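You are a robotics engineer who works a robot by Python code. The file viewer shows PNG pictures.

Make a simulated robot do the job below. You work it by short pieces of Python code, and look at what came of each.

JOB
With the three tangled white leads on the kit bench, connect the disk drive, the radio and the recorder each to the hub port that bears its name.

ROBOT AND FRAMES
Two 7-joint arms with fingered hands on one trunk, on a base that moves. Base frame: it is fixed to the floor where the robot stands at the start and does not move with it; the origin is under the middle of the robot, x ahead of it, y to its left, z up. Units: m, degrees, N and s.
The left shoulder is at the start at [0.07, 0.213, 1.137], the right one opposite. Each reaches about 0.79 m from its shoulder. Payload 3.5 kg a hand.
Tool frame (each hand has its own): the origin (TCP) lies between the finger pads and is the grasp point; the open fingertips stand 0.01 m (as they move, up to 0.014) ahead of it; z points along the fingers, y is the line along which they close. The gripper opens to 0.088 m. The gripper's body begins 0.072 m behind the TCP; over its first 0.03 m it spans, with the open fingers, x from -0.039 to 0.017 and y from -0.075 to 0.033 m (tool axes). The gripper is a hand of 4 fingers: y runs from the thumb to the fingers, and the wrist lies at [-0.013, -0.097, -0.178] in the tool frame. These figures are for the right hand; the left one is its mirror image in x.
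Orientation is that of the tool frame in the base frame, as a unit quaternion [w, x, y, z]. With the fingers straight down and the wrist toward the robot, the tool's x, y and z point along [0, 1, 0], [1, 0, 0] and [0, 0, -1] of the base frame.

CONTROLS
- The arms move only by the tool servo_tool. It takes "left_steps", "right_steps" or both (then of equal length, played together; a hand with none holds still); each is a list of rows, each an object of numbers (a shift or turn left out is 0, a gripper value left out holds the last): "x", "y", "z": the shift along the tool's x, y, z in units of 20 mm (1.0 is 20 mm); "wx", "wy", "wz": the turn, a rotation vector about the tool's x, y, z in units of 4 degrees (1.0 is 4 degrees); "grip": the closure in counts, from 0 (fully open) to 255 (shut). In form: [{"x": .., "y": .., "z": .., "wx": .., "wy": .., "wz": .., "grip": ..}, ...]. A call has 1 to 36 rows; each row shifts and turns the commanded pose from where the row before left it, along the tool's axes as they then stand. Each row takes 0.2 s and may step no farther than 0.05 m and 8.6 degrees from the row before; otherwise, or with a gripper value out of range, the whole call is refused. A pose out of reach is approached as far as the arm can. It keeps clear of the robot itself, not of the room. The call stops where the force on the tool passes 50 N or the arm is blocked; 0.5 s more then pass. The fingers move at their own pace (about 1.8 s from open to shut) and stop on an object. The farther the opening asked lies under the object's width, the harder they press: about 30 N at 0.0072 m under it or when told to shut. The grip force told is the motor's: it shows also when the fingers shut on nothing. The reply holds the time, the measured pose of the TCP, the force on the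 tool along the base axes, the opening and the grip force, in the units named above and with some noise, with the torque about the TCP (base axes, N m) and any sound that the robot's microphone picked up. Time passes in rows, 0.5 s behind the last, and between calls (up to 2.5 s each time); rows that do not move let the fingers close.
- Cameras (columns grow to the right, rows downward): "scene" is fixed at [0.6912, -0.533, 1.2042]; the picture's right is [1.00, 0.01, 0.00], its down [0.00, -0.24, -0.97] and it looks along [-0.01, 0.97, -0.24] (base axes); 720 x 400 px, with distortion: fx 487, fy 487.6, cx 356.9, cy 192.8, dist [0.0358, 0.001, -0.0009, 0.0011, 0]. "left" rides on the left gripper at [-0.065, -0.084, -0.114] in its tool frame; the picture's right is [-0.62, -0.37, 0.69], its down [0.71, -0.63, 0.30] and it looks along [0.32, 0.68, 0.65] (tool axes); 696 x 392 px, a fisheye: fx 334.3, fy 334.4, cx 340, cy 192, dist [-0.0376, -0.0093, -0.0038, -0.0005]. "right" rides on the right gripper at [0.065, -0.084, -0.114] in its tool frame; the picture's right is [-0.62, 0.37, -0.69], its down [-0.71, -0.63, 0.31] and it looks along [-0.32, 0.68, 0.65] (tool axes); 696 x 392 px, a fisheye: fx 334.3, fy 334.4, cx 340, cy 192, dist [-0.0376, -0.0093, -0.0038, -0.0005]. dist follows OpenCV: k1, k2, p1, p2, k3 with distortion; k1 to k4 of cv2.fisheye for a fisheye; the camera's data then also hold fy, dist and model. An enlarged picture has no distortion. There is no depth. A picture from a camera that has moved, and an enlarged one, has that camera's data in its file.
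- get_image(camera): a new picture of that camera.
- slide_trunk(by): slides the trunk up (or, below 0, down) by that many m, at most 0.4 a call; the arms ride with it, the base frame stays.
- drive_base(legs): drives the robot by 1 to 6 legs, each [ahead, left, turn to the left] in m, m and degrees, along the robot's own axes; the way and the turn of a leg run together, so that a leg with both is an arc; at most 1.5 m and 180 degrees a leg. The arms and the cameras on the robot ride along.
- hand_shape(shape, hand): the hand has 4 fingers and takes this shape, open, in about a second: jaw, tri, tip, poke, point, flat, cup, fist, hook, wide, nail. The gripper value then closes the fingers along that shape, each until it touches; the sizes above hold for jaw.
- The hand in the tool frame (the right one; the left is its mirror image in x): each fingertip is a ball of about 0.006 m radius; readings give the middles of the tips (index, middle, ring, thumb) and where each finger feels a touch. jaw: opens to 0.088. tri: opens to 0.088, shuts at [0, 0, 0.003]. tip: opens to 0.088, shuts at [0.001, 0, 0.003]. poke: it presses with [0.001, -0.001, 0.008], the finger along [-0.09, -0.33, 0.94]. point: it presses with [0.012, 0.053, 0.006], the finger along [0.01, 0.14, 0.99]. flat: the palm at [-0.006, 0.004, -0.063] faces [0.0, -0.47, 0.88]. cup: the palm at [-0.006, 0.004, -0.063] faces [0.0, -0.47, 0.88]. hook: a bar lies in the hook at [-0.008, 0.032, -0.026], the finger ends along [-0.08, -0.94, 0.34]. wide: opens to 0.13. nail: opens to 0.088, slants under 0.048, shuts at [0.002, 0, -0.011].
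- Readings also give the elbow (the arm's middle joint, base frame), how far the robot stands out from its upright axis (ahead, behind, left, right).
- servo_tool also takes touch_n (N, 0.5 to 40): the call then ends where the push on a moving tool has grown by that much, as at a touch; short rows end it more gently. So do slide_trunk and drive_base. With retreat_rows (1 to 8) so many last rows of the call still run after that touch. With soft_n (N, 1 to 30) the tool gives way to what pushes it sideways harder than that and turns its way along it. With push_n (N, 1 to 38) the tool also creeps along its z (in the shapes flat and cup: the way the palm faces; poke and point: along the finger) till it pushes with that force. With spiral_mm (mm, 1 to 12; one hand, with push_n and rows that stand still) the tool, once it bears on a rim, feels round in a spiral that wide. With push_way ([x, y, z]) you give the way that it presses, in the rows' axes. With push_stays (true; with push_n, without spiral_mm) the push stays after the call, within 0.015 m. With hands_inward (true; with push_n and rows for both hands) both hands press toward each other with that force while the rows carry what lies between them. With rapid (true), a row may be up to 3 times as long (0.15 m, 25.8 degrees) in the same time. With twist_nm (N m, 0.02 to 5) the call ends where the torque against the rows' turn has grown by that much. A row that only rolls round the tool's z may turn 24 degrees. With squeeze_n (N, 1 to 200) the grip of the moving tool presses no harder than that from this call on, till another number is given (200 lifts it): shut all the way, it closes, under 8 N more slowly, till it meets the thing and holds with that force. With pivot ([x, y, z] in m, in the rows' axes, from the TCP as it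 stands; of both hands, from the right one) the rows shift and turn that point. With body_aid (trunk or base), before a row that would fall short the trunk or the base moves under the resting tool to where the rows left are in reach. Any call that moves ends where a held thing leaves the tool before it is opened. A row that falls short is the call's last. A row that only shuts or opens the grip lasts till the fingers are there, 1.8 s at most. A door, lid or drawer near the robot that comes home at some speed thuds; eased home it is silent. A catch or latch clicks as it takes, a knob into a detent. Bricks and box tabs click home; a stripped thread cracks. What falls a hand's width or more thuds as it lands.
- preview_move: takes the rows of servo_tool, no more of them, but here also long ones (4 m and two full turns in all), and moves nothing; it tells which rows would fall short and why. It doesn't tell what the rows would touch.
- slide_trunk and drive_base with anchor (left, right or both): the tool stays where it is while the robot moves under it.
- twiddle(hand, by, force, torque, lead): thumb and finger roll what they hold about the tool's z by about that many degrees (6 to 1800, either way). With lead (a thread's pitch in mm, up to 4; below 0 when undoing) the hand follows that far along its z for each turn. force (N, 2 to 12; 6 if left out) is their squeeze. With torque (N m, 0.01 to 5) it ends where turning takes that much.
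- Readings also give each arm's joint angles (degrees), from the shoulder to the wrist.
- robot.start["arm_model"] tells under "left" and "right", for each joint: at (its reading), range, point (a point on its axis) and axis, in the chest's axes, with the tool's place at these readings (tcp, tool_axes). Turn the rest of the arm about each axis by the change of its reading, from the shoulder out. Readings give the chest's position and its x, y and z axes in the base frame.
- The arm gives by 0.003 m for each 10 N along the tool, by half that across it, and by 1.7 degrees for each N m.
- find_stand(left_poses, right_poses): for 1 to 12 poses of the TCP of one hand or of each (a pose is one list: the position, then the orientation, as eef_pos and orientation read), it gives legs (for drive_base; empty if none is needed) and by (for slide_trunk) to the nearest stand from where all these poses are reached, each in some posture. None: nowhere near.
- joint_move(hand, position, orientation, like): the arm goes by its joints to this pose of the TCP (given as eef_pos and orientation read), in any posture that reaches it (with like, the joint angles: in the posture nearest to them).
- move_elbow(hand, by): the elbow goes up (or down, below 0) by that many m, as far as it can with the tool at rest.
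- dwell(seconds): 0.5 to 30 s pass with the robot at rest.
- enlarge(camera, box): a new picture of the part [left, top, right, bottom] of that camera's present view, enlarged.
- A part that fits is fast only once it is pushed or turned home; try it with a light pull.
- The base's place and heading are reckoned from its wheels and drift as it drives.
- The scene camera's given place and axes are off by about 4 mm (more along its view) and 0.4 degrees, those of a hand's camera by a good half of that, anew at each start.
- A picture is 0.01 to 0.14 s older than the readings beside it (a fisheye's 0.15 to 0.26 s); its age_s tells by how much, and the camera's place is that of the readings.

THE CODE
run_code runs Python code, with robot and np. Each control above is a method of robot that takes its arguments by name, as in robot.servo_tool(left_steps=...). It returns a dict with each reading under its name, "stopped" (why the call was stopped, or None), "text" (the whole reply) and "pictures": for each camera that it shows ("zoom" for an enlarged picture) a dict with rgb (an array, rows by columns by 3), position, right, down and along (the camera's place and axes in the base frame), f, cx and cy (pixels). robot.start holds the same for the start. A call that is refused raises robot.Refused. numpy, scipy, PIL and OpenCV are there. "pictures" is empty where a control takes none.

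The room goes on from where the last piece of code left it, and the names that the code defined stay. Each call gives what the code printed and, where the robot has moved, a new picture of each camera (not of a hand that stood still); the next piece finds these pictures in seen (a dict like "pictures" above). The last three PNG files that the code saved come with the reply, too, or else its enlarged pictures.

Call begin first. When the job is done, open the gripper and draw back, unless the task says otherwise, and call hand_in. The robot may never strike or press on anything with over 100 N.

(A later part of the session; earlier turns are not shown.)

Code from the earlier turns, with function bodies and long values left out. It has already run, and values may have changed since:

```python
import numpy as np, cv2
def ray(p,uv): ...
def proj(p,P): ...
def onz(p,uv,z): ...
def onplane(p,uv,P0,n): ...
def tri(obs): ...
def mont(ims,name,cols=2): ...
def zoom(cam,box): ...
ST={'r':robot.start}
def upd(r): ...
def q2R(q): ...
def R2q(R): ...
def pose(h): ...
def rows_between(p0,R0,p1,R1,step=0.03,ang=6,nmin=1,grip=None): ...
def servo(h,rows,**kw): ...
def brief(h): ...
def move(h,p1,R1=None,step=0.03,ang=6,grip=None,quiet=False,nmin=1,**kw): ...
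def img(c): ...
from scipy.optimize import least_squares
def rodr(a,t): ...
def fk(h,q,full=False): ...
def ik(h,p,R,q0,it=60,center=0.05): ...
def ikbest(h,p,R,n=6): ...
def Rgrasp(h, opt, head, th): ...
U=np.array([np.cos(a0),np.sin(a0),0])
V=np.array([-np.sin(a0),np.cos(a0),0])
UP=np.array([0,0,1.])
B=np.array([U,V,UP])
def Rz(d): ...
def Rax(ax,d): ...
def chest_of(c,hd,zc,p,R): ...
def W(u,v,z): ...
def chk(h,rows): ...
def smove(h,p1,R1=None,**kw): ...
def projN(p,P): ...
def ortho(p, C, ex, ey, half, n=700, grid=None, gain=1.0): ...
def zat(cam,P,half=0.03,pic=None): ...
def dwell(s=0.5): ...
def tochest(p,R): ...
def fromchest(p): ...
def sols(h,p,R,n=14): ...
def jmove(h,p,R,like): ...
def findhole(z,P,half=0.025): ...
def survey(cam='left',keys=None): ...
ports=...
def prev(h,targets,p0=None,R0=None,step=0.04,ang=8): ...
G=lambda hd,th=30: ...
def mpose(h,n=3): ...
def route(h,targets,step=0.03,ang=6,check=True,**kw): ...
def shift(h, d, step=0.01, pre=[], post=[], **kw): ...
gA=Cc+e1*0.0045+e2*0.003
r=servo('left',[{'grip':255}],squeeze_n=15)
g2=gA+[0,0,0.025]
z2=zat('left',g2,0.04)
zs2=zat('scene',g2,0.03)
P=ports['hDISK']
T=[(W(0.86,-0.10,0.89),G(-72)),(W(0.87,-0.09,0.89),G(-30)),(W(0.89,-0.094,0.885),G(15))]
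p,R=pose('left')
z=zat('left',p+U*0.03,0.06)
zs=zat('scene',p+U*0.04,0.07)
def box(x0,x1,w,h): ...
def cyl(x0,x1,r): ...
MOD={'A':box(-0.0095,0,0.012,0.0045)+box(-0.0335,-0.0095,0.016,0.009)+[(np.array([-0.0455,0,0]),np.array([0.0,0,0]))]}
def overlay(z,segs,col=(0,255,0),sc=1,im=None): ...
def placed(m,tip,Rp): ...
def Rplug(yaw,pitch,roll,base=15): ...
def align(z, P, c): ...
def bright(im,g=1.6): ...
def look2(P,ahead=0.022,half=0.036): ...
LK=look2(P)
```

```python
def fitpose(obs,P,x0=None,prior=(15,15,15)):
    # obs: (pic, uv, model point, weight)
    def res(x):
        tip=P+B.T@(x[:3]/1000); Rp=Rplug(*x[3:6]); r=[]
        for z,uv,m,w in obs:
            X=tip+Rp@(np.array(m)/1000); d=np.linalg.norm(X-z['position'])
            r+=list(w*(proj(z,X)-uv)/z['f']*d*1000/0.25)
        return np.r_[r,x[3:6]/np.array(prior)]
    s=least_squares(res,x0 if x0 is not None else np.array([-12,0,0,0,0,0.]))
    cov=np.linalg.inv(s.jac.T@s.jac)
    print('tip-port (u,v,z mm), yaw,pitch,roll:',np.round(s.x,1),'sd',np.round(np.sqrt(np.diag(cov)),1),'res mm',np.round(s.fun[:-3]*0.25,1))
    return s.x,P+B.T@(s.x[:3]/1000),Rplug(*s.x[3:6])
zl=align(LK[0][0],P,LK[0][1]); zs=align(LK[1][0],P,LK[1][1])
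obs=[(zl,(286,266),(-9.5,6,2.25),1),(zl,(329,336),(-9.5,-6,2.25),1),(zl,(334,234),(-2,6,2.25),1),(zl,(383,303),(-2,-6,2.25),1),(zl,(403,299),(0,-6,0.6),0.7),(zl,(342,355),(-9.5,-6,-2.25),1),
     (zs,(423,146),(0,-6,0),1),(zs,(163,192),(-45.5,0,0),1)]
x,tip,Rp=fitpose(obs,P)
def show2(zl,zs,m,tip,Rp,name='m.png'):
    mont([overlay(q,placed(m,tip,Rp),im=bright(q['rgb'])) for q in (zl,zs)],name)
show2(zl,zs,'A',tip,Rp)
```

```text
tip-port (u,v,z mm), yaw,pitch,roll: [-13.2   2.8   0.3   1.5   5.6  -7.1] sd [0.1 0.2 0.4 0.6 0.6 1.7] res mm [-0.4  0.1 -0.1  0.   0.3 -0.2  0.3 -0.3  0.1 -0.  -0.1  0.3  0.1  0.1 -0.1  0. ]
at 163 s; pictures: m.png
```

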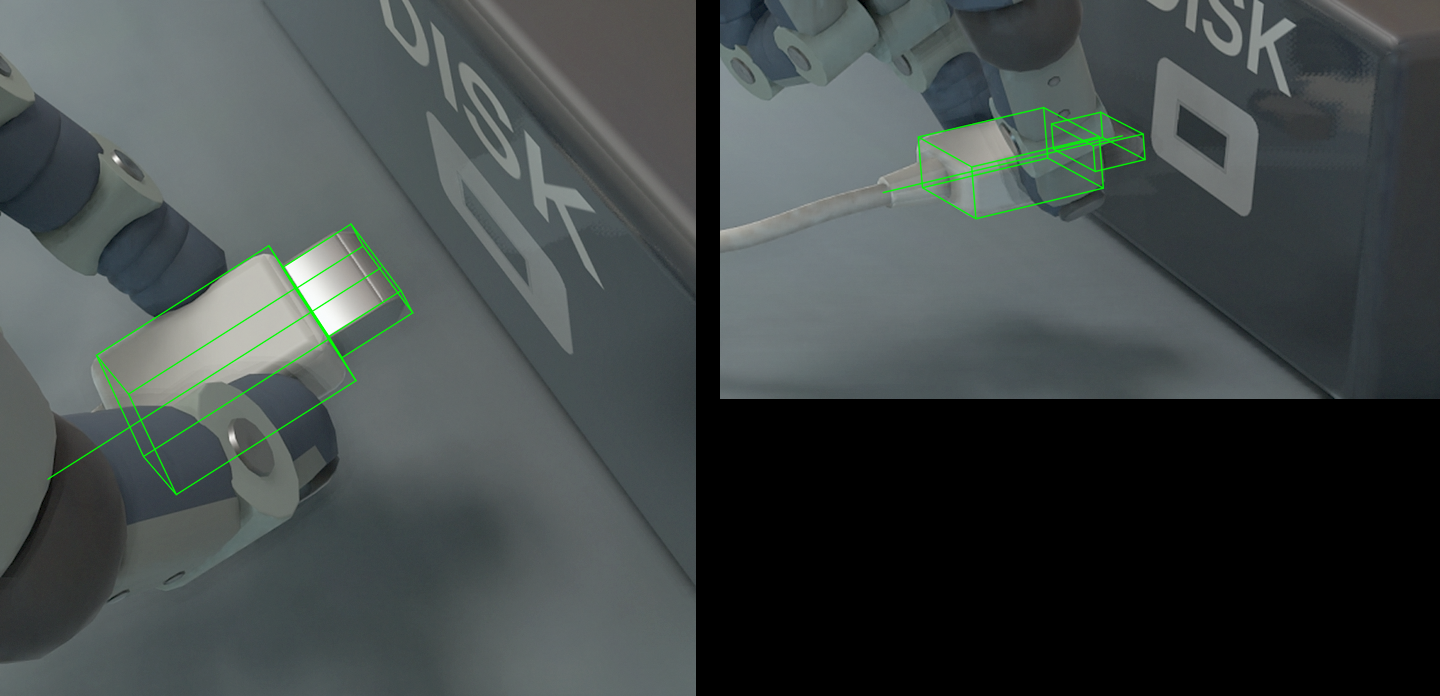

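```python
def totool(z,p,R):
    z=dict(z); z['position']=R.T@(z['position']-p)
    for k in ('right','down','along'): z[k]=R.T@z[k]
    return z
def camtool(z):
    # nominal mount, so that readings noise drops out
    z=dict(z); z.update(CT); return z
p,R=pose('left'); CT={k:v for k,v in totool(LK[0][0],p,R).items() if k in('position','right','down','along')}; print(CT)
Rg=G(0,30); ex=Rg.T@np.array([1,0,0.]); ey=Rg.T@np.array([0,1,0.]); ez=Rg.T@UP
C0=ex*0.012+ez*(-0.003)
mont([bright(ortho(camtool(q),C0,ex,ey,0.02,grid=0.005)) for q in (z2,LK[0][0])]+[bright(cv2.resize(LK[1][0]['rgb'][70:260,130:470],None,fx=2.05,fy=2.05,interpolation=cv2.INTER_CUBIC))],'m.png')
```

```text
{'position': array([-0.0638, -0.0824, -0.1131]), 'right': array([-0.6212, -0.3665,  0.6927]), 'down': array([ 0.7127, -0.6316,  0.3049]), 'along': array([0.3258, 0.6831, 0.6536])}
at 163 s; pictures: m.png
```

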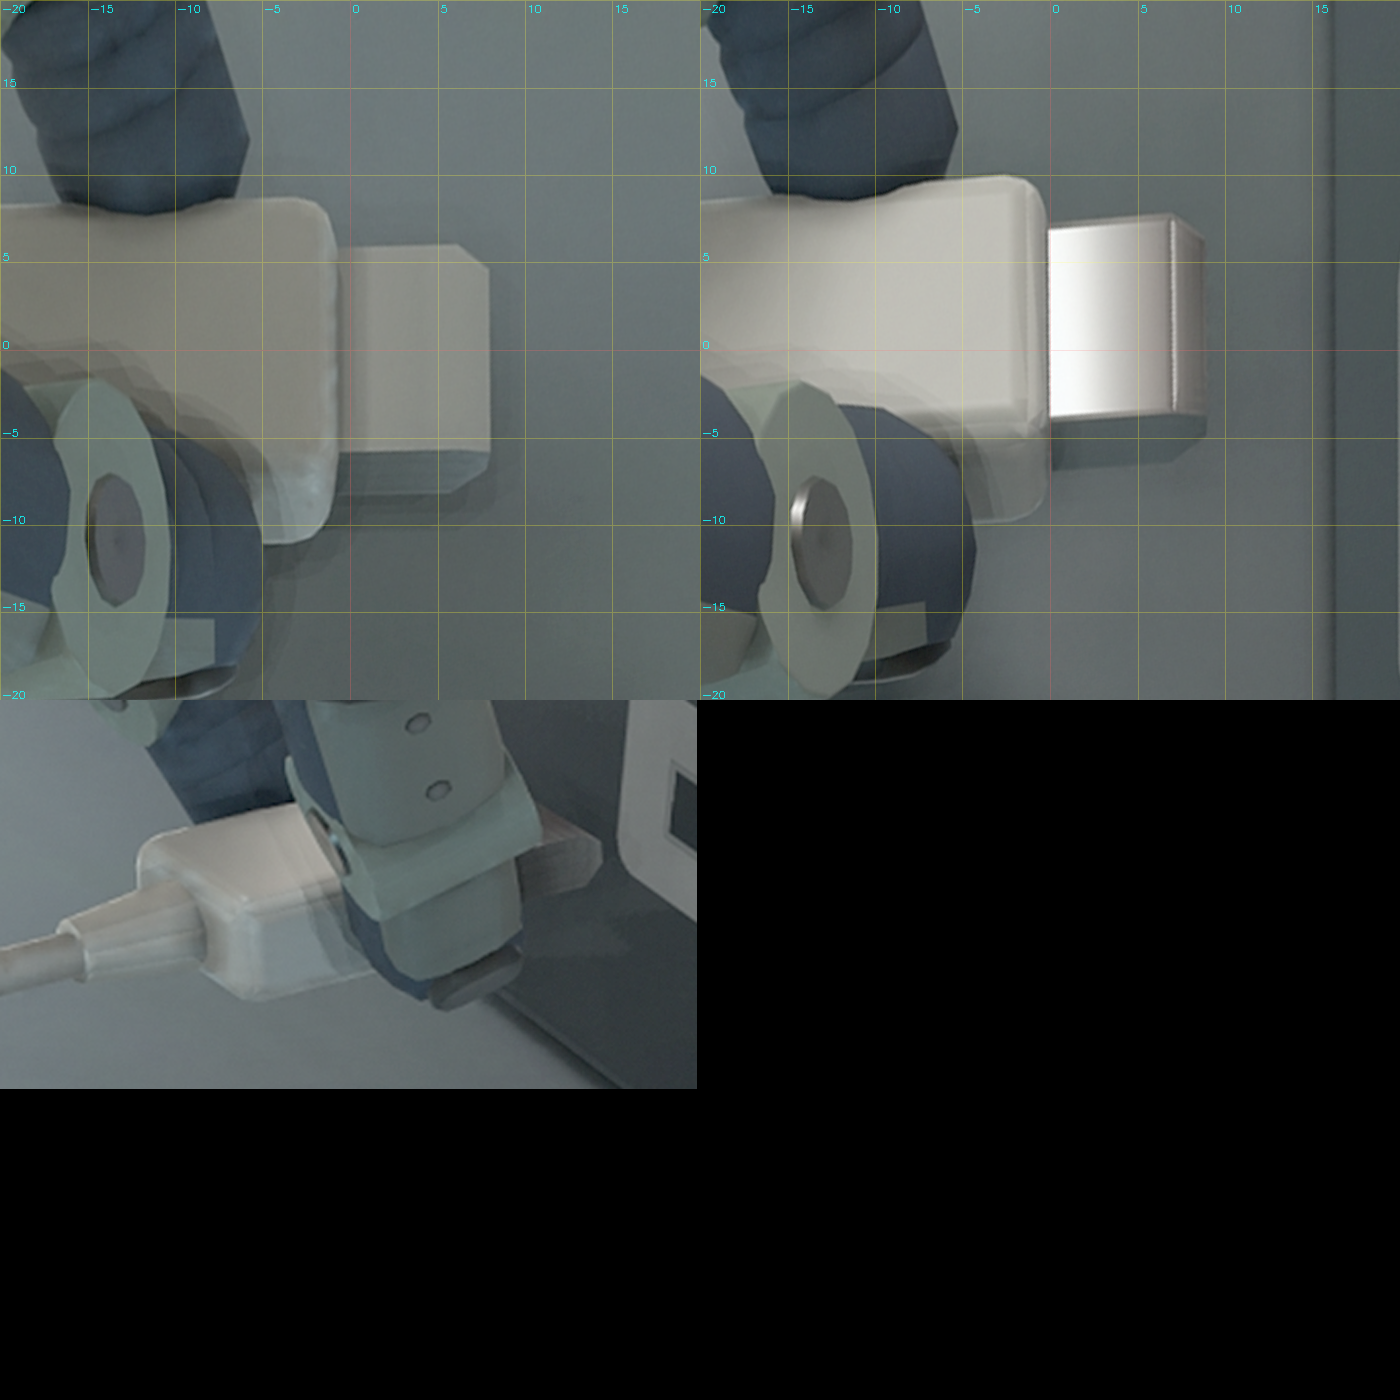

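```python
def correct(tip,Rp,P,gap=0.004,R_des=None):
    p,R=pose('left'); D=(R_des if R_des is not None else Rplug(0,0,0))@Rp.T
    R1=D@R; p1=(P-U*gap)+D@(p-tip)
    rows=rows_between(p,R,p1,R1,step=0.004,ang=2)
    r=servo('left',rows); dwell(); brief('left'); print(r['left_joint angles'])
correct(tip,Rplug(1.2,5.3,-6),P)
def look(P,name='m.png',half=0.03,ahead=0.015,last=None):
    LK=look2(P,ahead,half); out=[]
    for i,(z,c) in enumerate(LK):
        if c is None: c=P+(last[i] if last else 0)
        out.append(align(z,P,c))
    return out
offs=[LK[0][1]-P,LK[1][1]-P]
zl,zs=look(P,last=offs)
show2(zl,zs,'A',P-U*0.004,Rplug(0,0,0))
```

```text
left t 167.4 pos [0.9339 0.1489 0.8751] F [0.0, 0.6, 1.4] open 0.0143 gf 7.1 stop None
[78.9, 16.4, 27.0, 32.1, 72.9, -8.9, 74.6]
left None None
scene None None
at 168 s; pictures: scene, left, m.png
```

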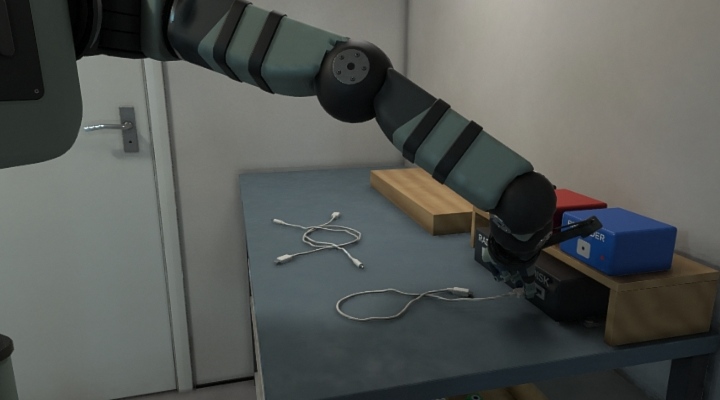

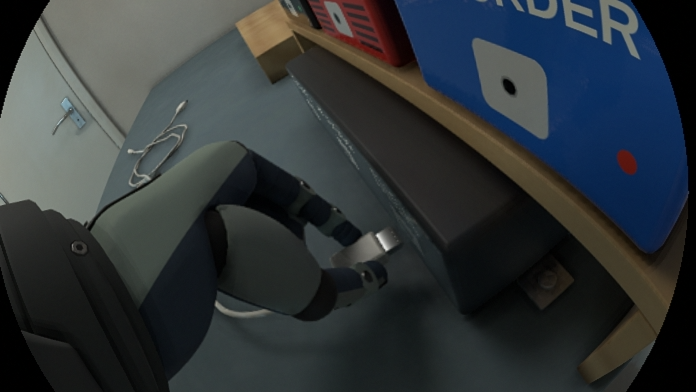

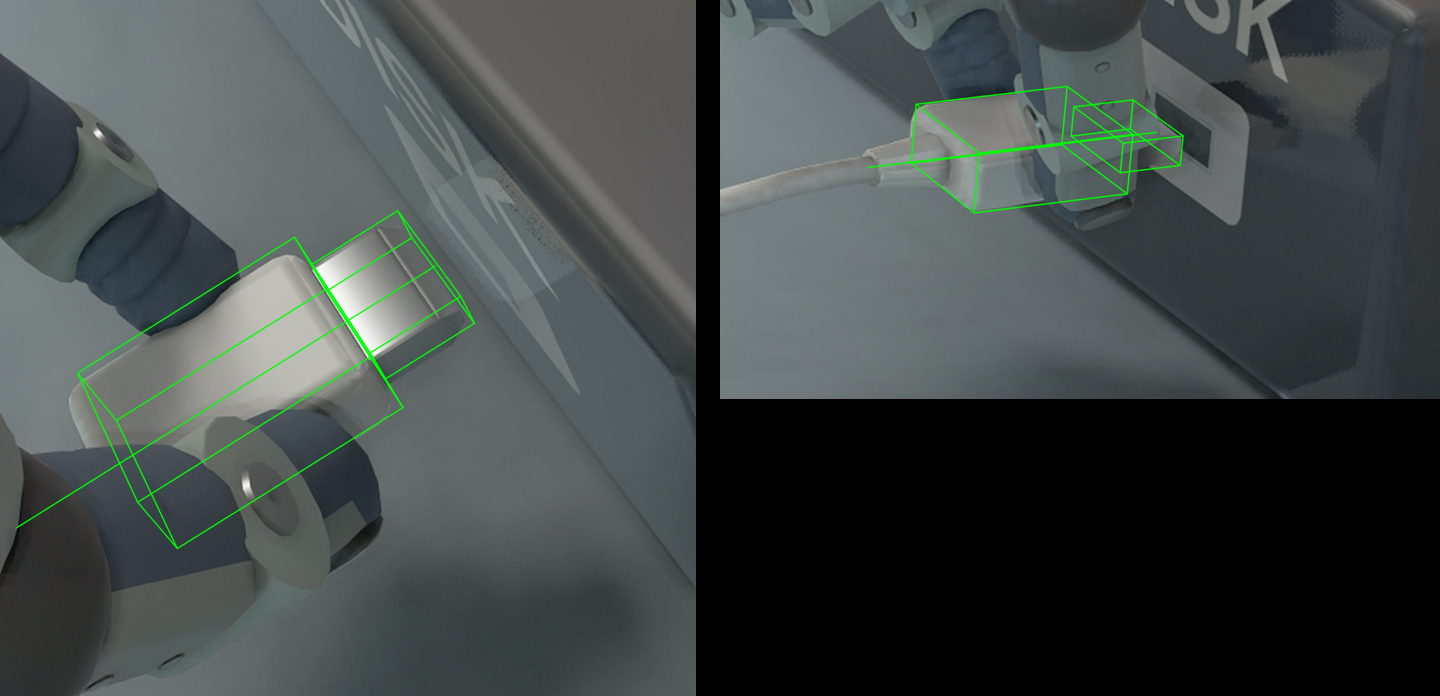

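```python
p,R=pose('left'); p_start=p.copy()
prev('left',[(p+U*0.018,R)])
r=shift('left',U*0.016,step=0.001,touch_n=6); brief('left'); print(B@(pose('left')[0]-p_start)*1000, [l for l in r['text'].split('\n') if 'sound' in l or 'click' in l or 'heard' in l]); print(r['left_joint angles'])
def peek(P,m='A',depth=0,half=0.03):
    zl=align(zat('left',P-U*0.012,half),P,P+offs[0]); zs=align(zat('scene',P-U*0.015,half),P,P+offs[1])
    mont([bright(zl['rgb']),bright(zs['rgb'])],'m.png'); return zl,zs
zl,zs=peek(P)
```

```text
[1] every row is in reach
left t 173.7 pos [0.9408 0.1501 0.8763] F [-1.9, 0.8, -0.3] open 0.0124 gf 13.4 stop stopped in row 12 (left hand): the force on the tool changed by as much as was asked; the commanded pose now lies on the row's line, as far along as the tool got
[ 6.9755 -0.6267  1.2   ] []
[76.4, 13.3, 17.3, 26.3, 69.3, -19.1, 75.5]
at 175 s; pictures: scene, left, m.png
```

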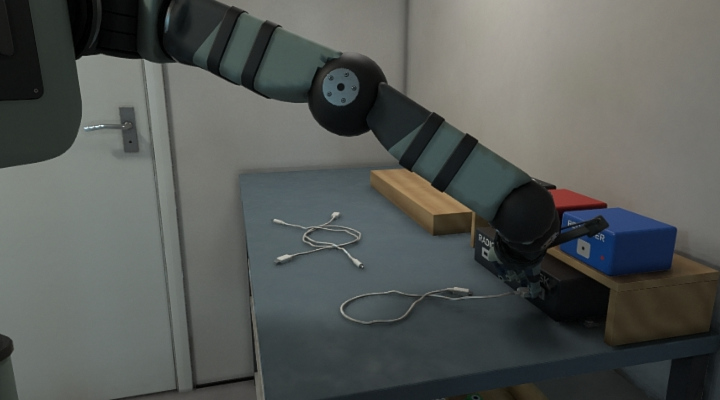

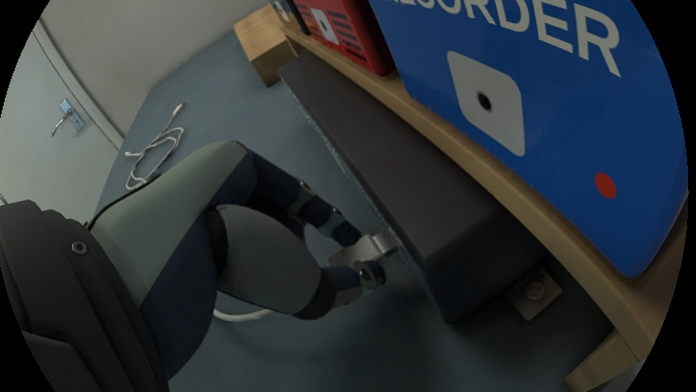

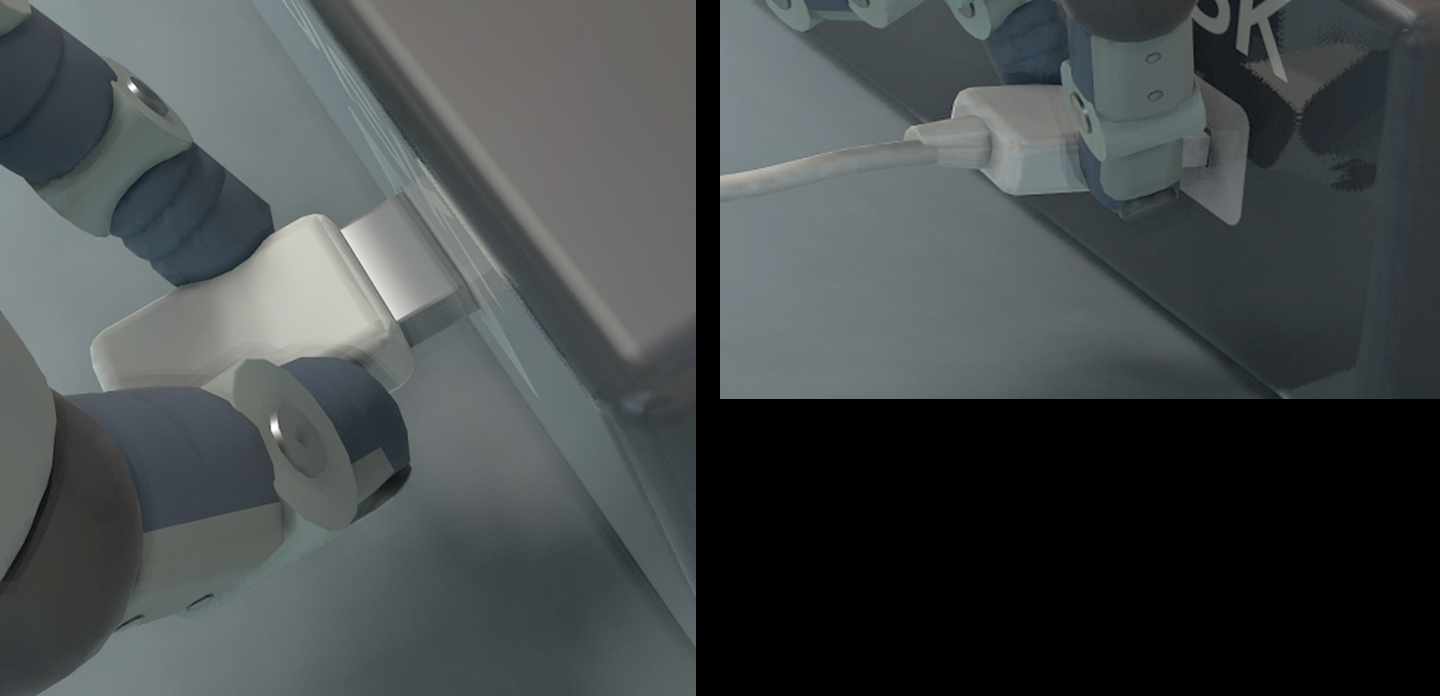

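```python
MOD['A']=box(-0.009,0,0.0118,0.0045)+box(-0.033,-0.009,0.016,0.0085)+[(np.array([-0.045,0,0]),np.array([0.0,0,0]))]
obs=[(zl,(342,232),(-9,5.9,2.25),1),(zl,(398,320),(-9,-5.9,2.25),1),(zl,(413,347),(-9,-5.9,-2.25),1),(zl,(402,193),(-2,5.9,2.25),0.5),(zl,(458,283),(-2,-5.9,2.25),0.5),
     (zs,(487,138),(-2.5,-5.9,2.25),0.7),(zs,(487,166),(-2.5,-5.9,-2.25),0.7),(zs,(197,150),(-45,0,0),1)]
x,tip,Rp=fitpose(obs,P)
show2(zl,zs,'A',tip,Rp)
print(ST['r']['left_fingertips'],ST['r'].get('left_touch'))
```

```text
tip-port (u,v,z mm), yaw,pitch,roll: [ 2.2  0.7 -0.4  2.  -3.3  1.7] sd [0.1 0.3 0.4 0.6 0.6 2.2] res mm [-0.   0.2  0.5  0.2  0.3  0.1  0.2  0.1  0.6 -0.1 -0.2 -0.5 -0.8 -0.4 -0.2 -0.1]
[[-0.0008, 0.0105, 0.0022], [0.0067, -0.0021, -0.0495], [0.021, -0.0044, -0.0549], [-0.0013, -0.0128, 0.0019]] [[0.0002, 0.0083, 0.0024], None, None, [-0.0013, -0.0089, 0.0014]]
at 175 s; pictures: m.png
```

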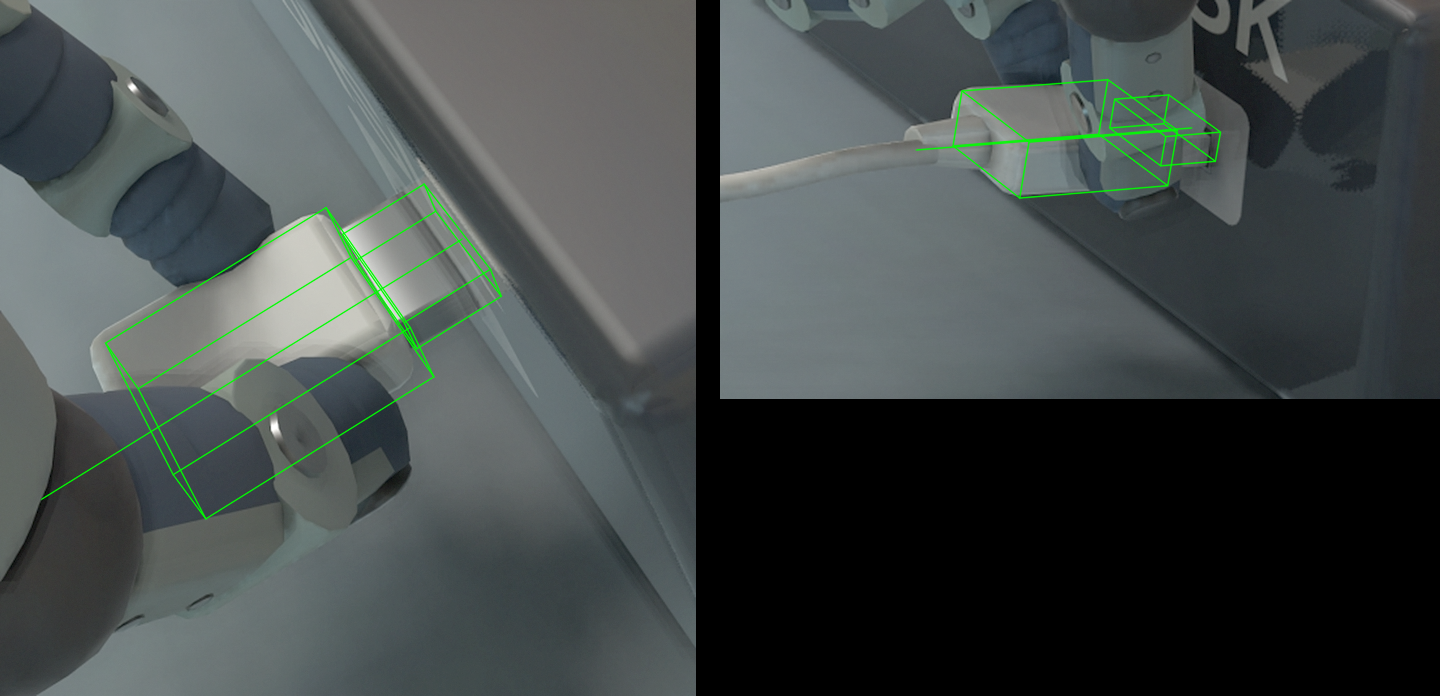

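```python
def sounds(r): 
    return [l for l in r['text'].split('\n') if not l.startswith(('left','right','t:','trunk','robot x','stands','chest','stopped'))]
shift('left',-UP*0.0012+V*0.0005); brief('left')
r=shift('left',U*0.011,step=0.0007,touch_n=11); brief('left'); print(B@(pose('left')[0]-p_start)*1000, sounds(r)); print(r['left_joint angles'])
zl,zs=peek(P)
```

```text
left t 177.1 pos [0.9405 0.1513 0.8758] F [-3.6, 0.5, -0.5] open 0.0119 gf 14.9 stop None
left t 180.7 pos [0.9479 0.1522 0.8769] F [-11.7, -2.8, 1.9] open 0.0118 gf 14.6 stop None
[14.3771 -0.4359  1.8   ] []
[72.2, 10.4, 2.9, 19.2, 63.7, -34.1, 79.5]
at 182 s; pictures: scene, left, m.png
```

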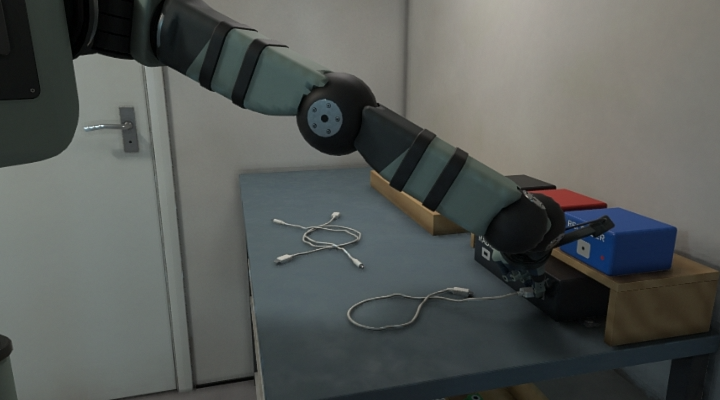

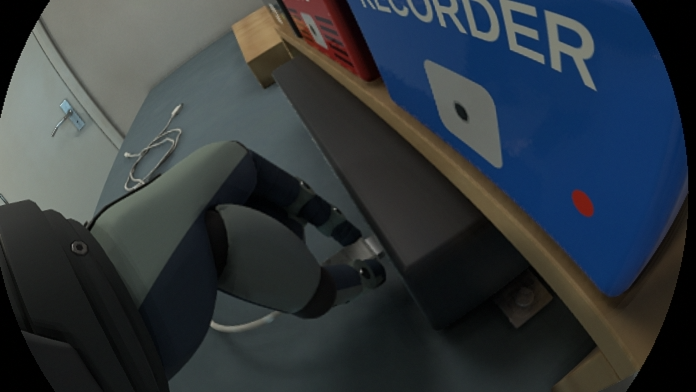

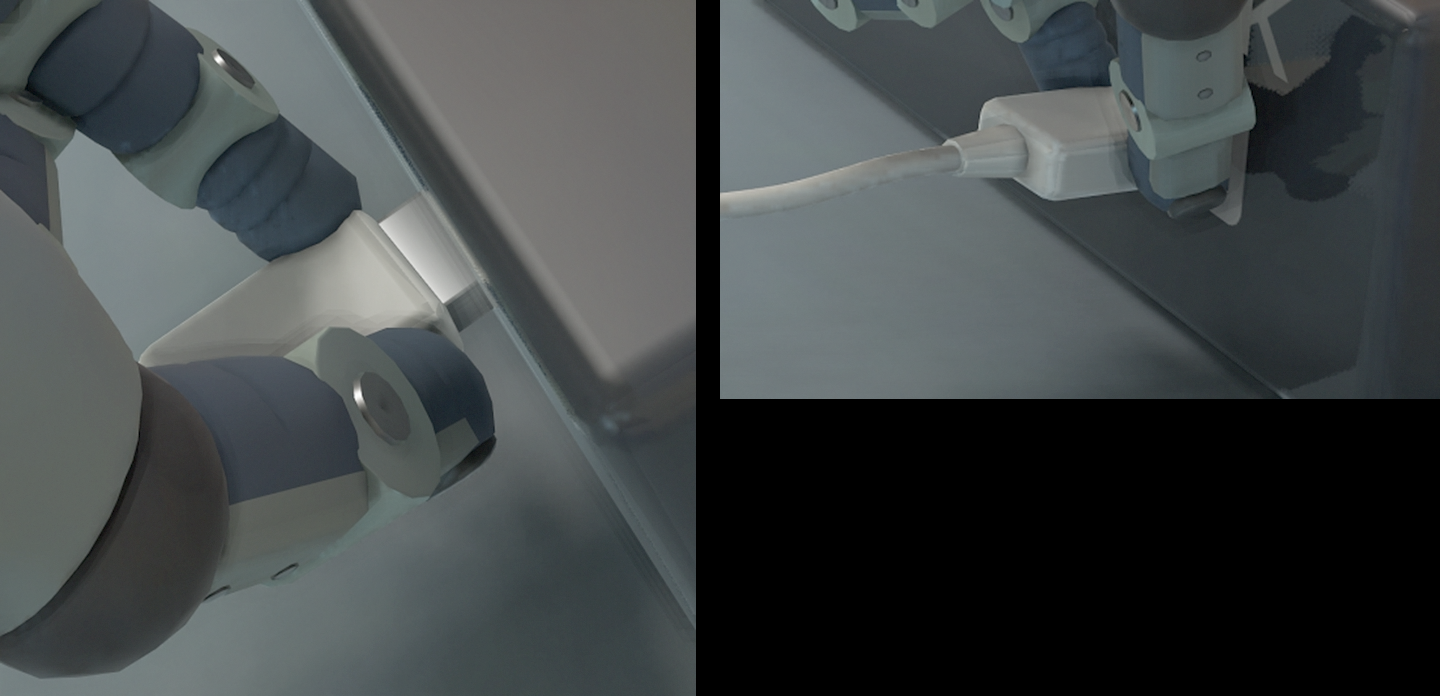

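```python
obs=[(zl,(381,226),(-9,5.9,2.25),1),(zl,(444,303),(-9,-5.9,2.25),1),(zl,(459,333),(-9,-5.9,-2.25),1),(zs,(236,160),(-45,0,0),1),(zl,(143,356),(-32,7.5,3.8),0.5),(zl,(360,211),(-10,7.5,3.8),0.5),(zs,(335,199),(-32.5,-7.5,-3.8),0.5)]
x,tip,Rp=fitpose(obs,P)
show2(zl,zs,'A',tip,Rp)
dwell(1.0); brief('left')
print(ST['r']['left_fingertips'],ST['r'].get('left_touch'),ST['r']['left_ft_torque'])
```

```text
tip-port (u,v,z mm), yaw,pitch,roll: [ 5.2  0.9 -0.2  7.8 -3.2  0.2] sd [0.2 1.  1.4 1.2 1.7 2.2] res mm [-0.4 -0.   0.1  0.2  0.1 -0.1 -0.2 -0.1  0.9 -0.2 -0.3  0.1  0.4 -0.1]
left t 184.5 pos [0.9482 0.1523 0.8767] F [-11.4, -2.7, 2.4] open 0.0118 gf 15.0 stop None
[[0.0001, 0.0116, 0.0033], [0.0067, -0.0021, -0.0495], [0.021, -0.0044, -0.0549], [-0.0009, -0.0126, 0.0024]] [[-0.0008, 0.0085, 0.0034], None, None, [0.0, -0.0078, 0.0011]] [-0.05, 0.0, 0.01]
at 185 s; pictures: scene, m.png
```

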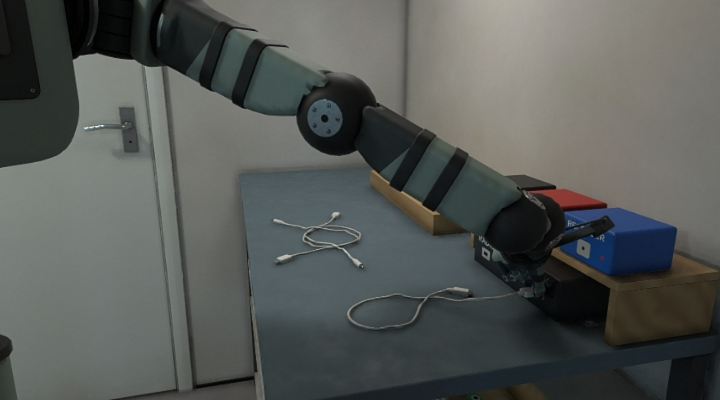

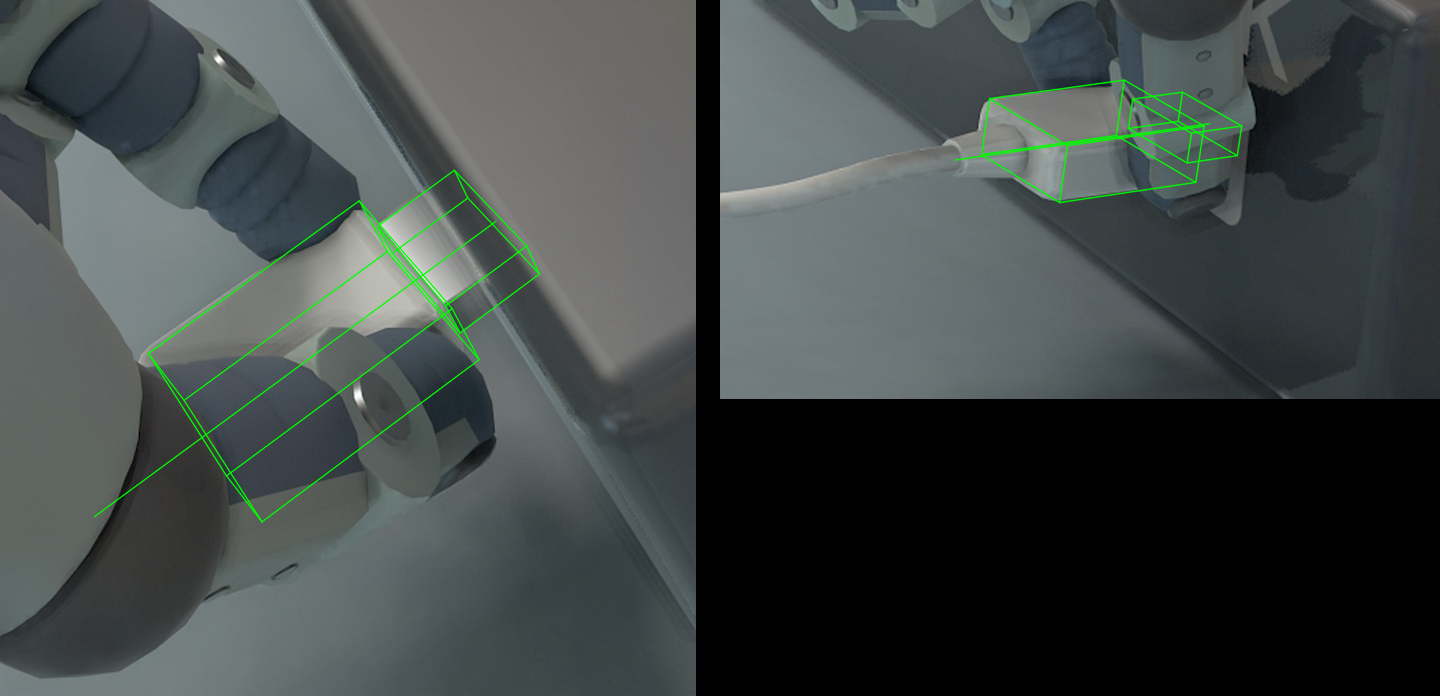

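```python
r=shift('left',V*0.002-UP*0.0007,step=0.0005); brief('left'); print(B@(pose('left')[0]-p_start)*1000, sounds(r))
dwell(); brief('left')
zl,zs=peek(P)
```

```text
left t 187.8 pos [0.9485 0.1523 0.8754] F [-8.5, -4.0, 3.7] open 0.0117 gf 15.4 stop None
[14.9825 -0.4946  0.3   ] []
left t 188.4 pos [0.9485 0.1525 0.8754] F [-9.5, -4.4, 2.5] open 0.0114 gf 14.9 stop None
at 189 s; pictures: scene, m.png
```

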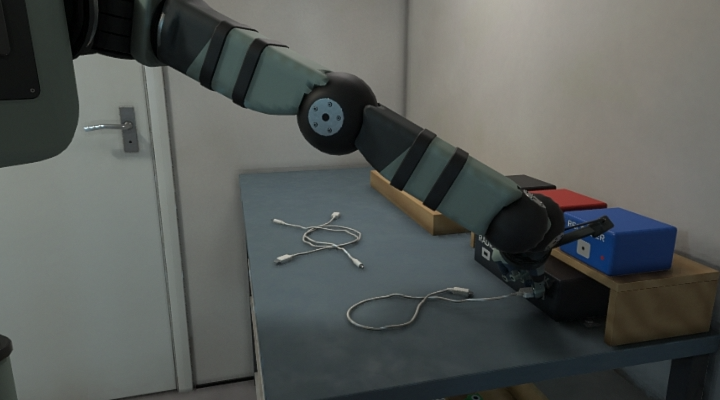

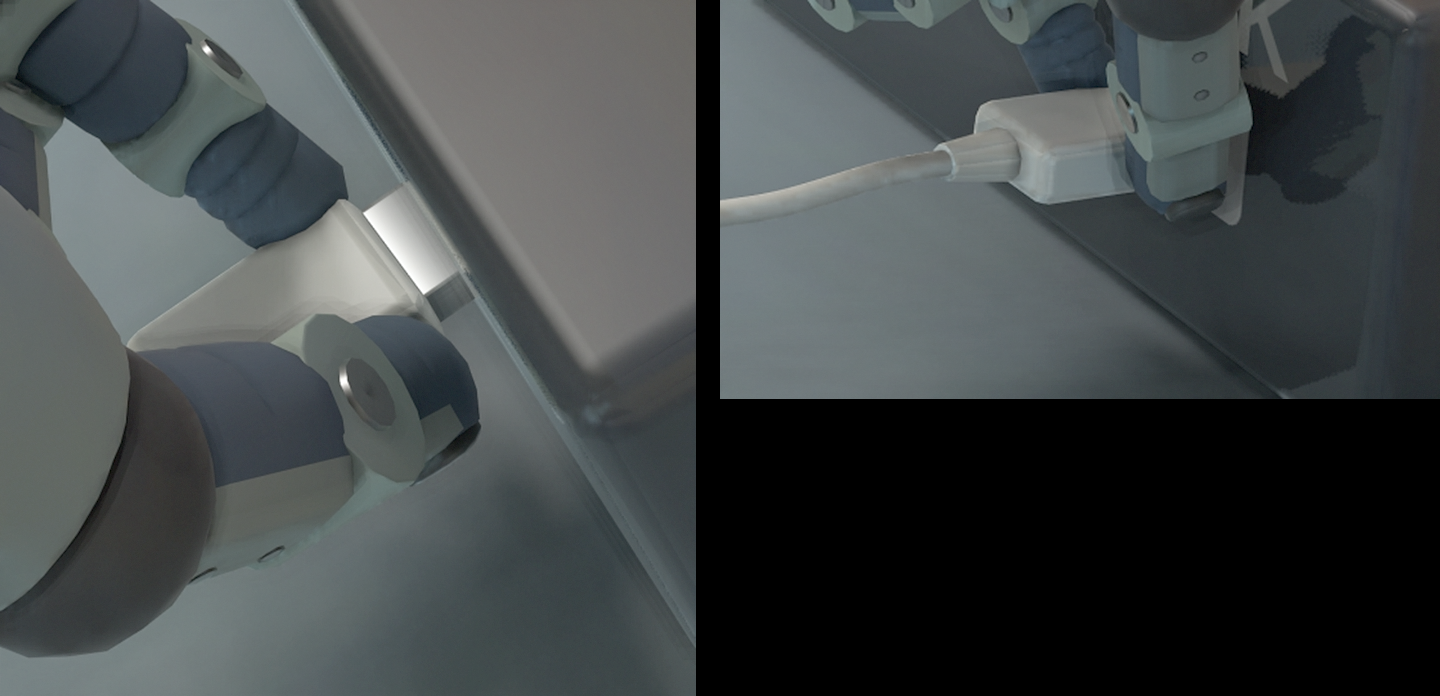

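```python
def FB(): return B@np.array(ST['r']['left_wrist_force'])
for i in range(5):
    shift('left',-U*0.001,step=0.0005,post=[{},{},{}]); print(np.round(B@(pose('left')[0]-p_start)*1000,1),np.round(FB(),1),ST['r']['left_grasp_force'])
zl,zs=peek(P)
```

```text
[15.   0.   0.1] [-8.3 -0.7  2.6] 14.5
[14.8 -0.  -0.2] [-7.3 -0.5  2.7] 14.8
[13.7  0.7  0.8] [-5.4 -2.   1.3] 15.2
[13.6  0.8  0.6] [-4.9 -1.   2.5] 14.7
[13.5  3.  -0.8] [-3.  -1.9  1.4] 14.8
at 199 s; pictures: scene, m.png
```

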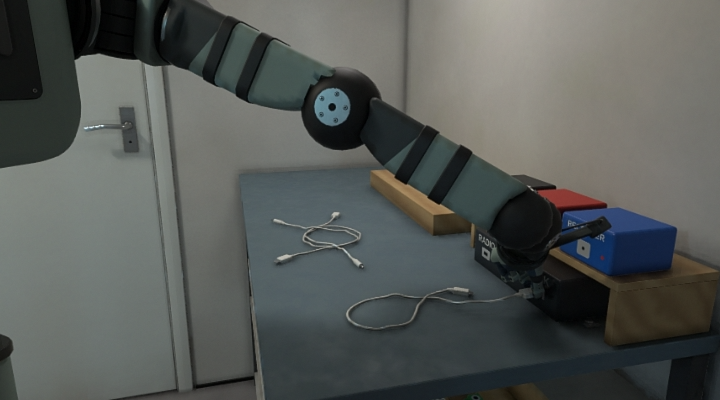

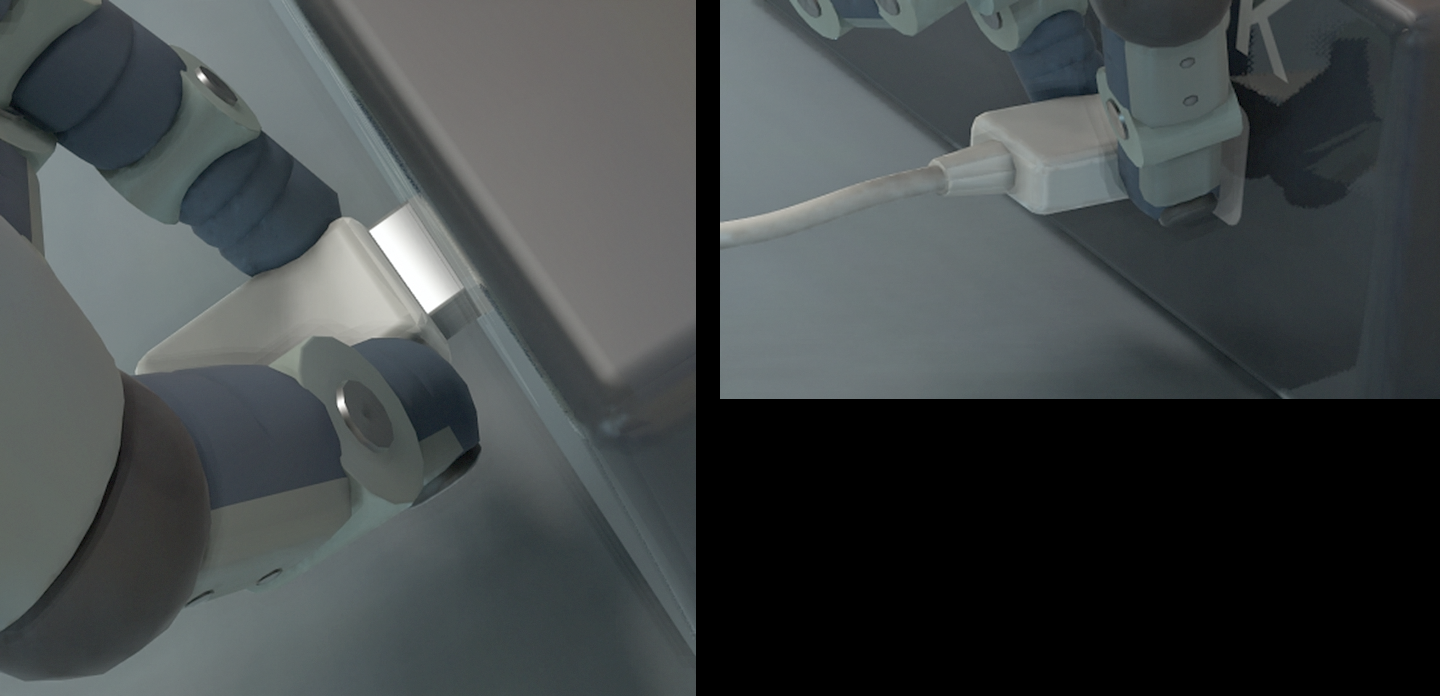

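```python
shift('left',-V*0.001+UP*0.0008,step=0.0005)
for i in range(4):
    shift('left',-U*0.001,step=0.0005,post=[{},{},{}]); print(np.round(B@(pose('left')[0]-p_start)*1000,1),np.round(FB(),1),ST['r']['left_grasp_force'])
    if FB()[0]>1.5: break
zl,zs=peek(P)
```

```text
[13.3  2.9 -1. ] [ 0.5 -0.6  1.2] 7.3
[13.   1.7 -1.4] [2.9 0.6 0.7] 14.2
at 206 s; pictures: scene, left, m.png
```

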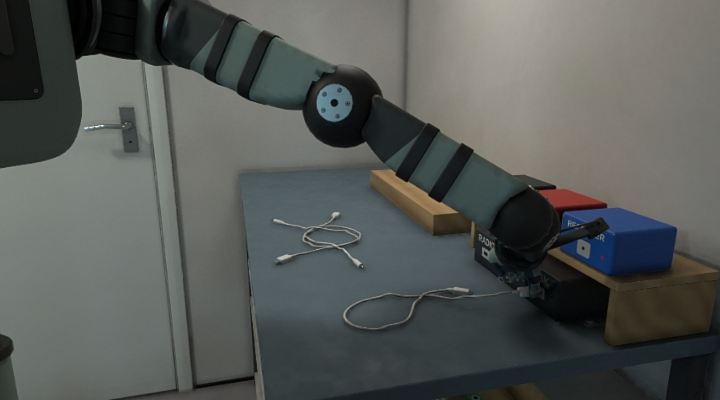

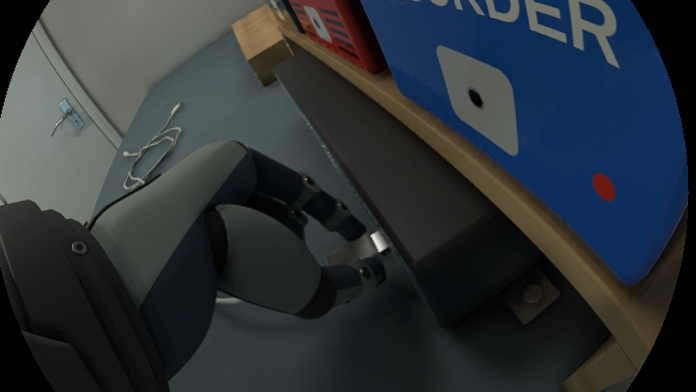

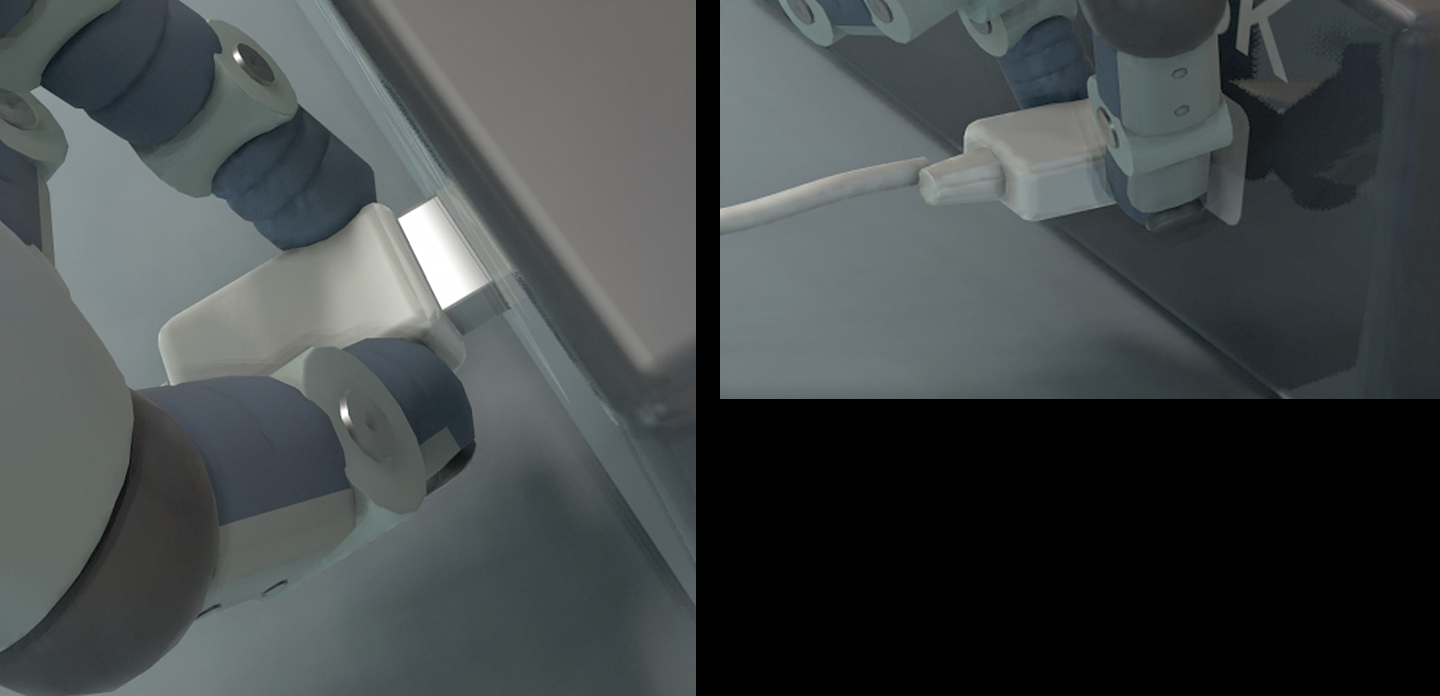

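```python
shift('left',U*0.001,step=0.0005)
r=servo('left',[{'grip':165}]); brief('left')
p,R=pose('left')
route('left',[(p-U*0.010+UP*0.002,R),(P-U*0.027+UP*0.004,G(15,38))],step=0.004,ang=3)
zl,zs=peek(P)
```

```text
left t 211.4 pos [0.9462 0.1538 0.8732] F [0.1, 0.8, -0.5] open 0.0307 gf 0.0 stop None
[1, 3] every row is in reach
left t 215.3 pos [0.9309 0.1517 0.8725] F [0.9, 0.3, -0.5] open 0.0307 gf 0.0 stop None
  err [-0.2 -0.5  1. ] 0.39 [84.9, 22.3, 28.0, 54.9, 68.1, 7.9, 98.3]
at 216 s; pictures: scene, left, m.png
```

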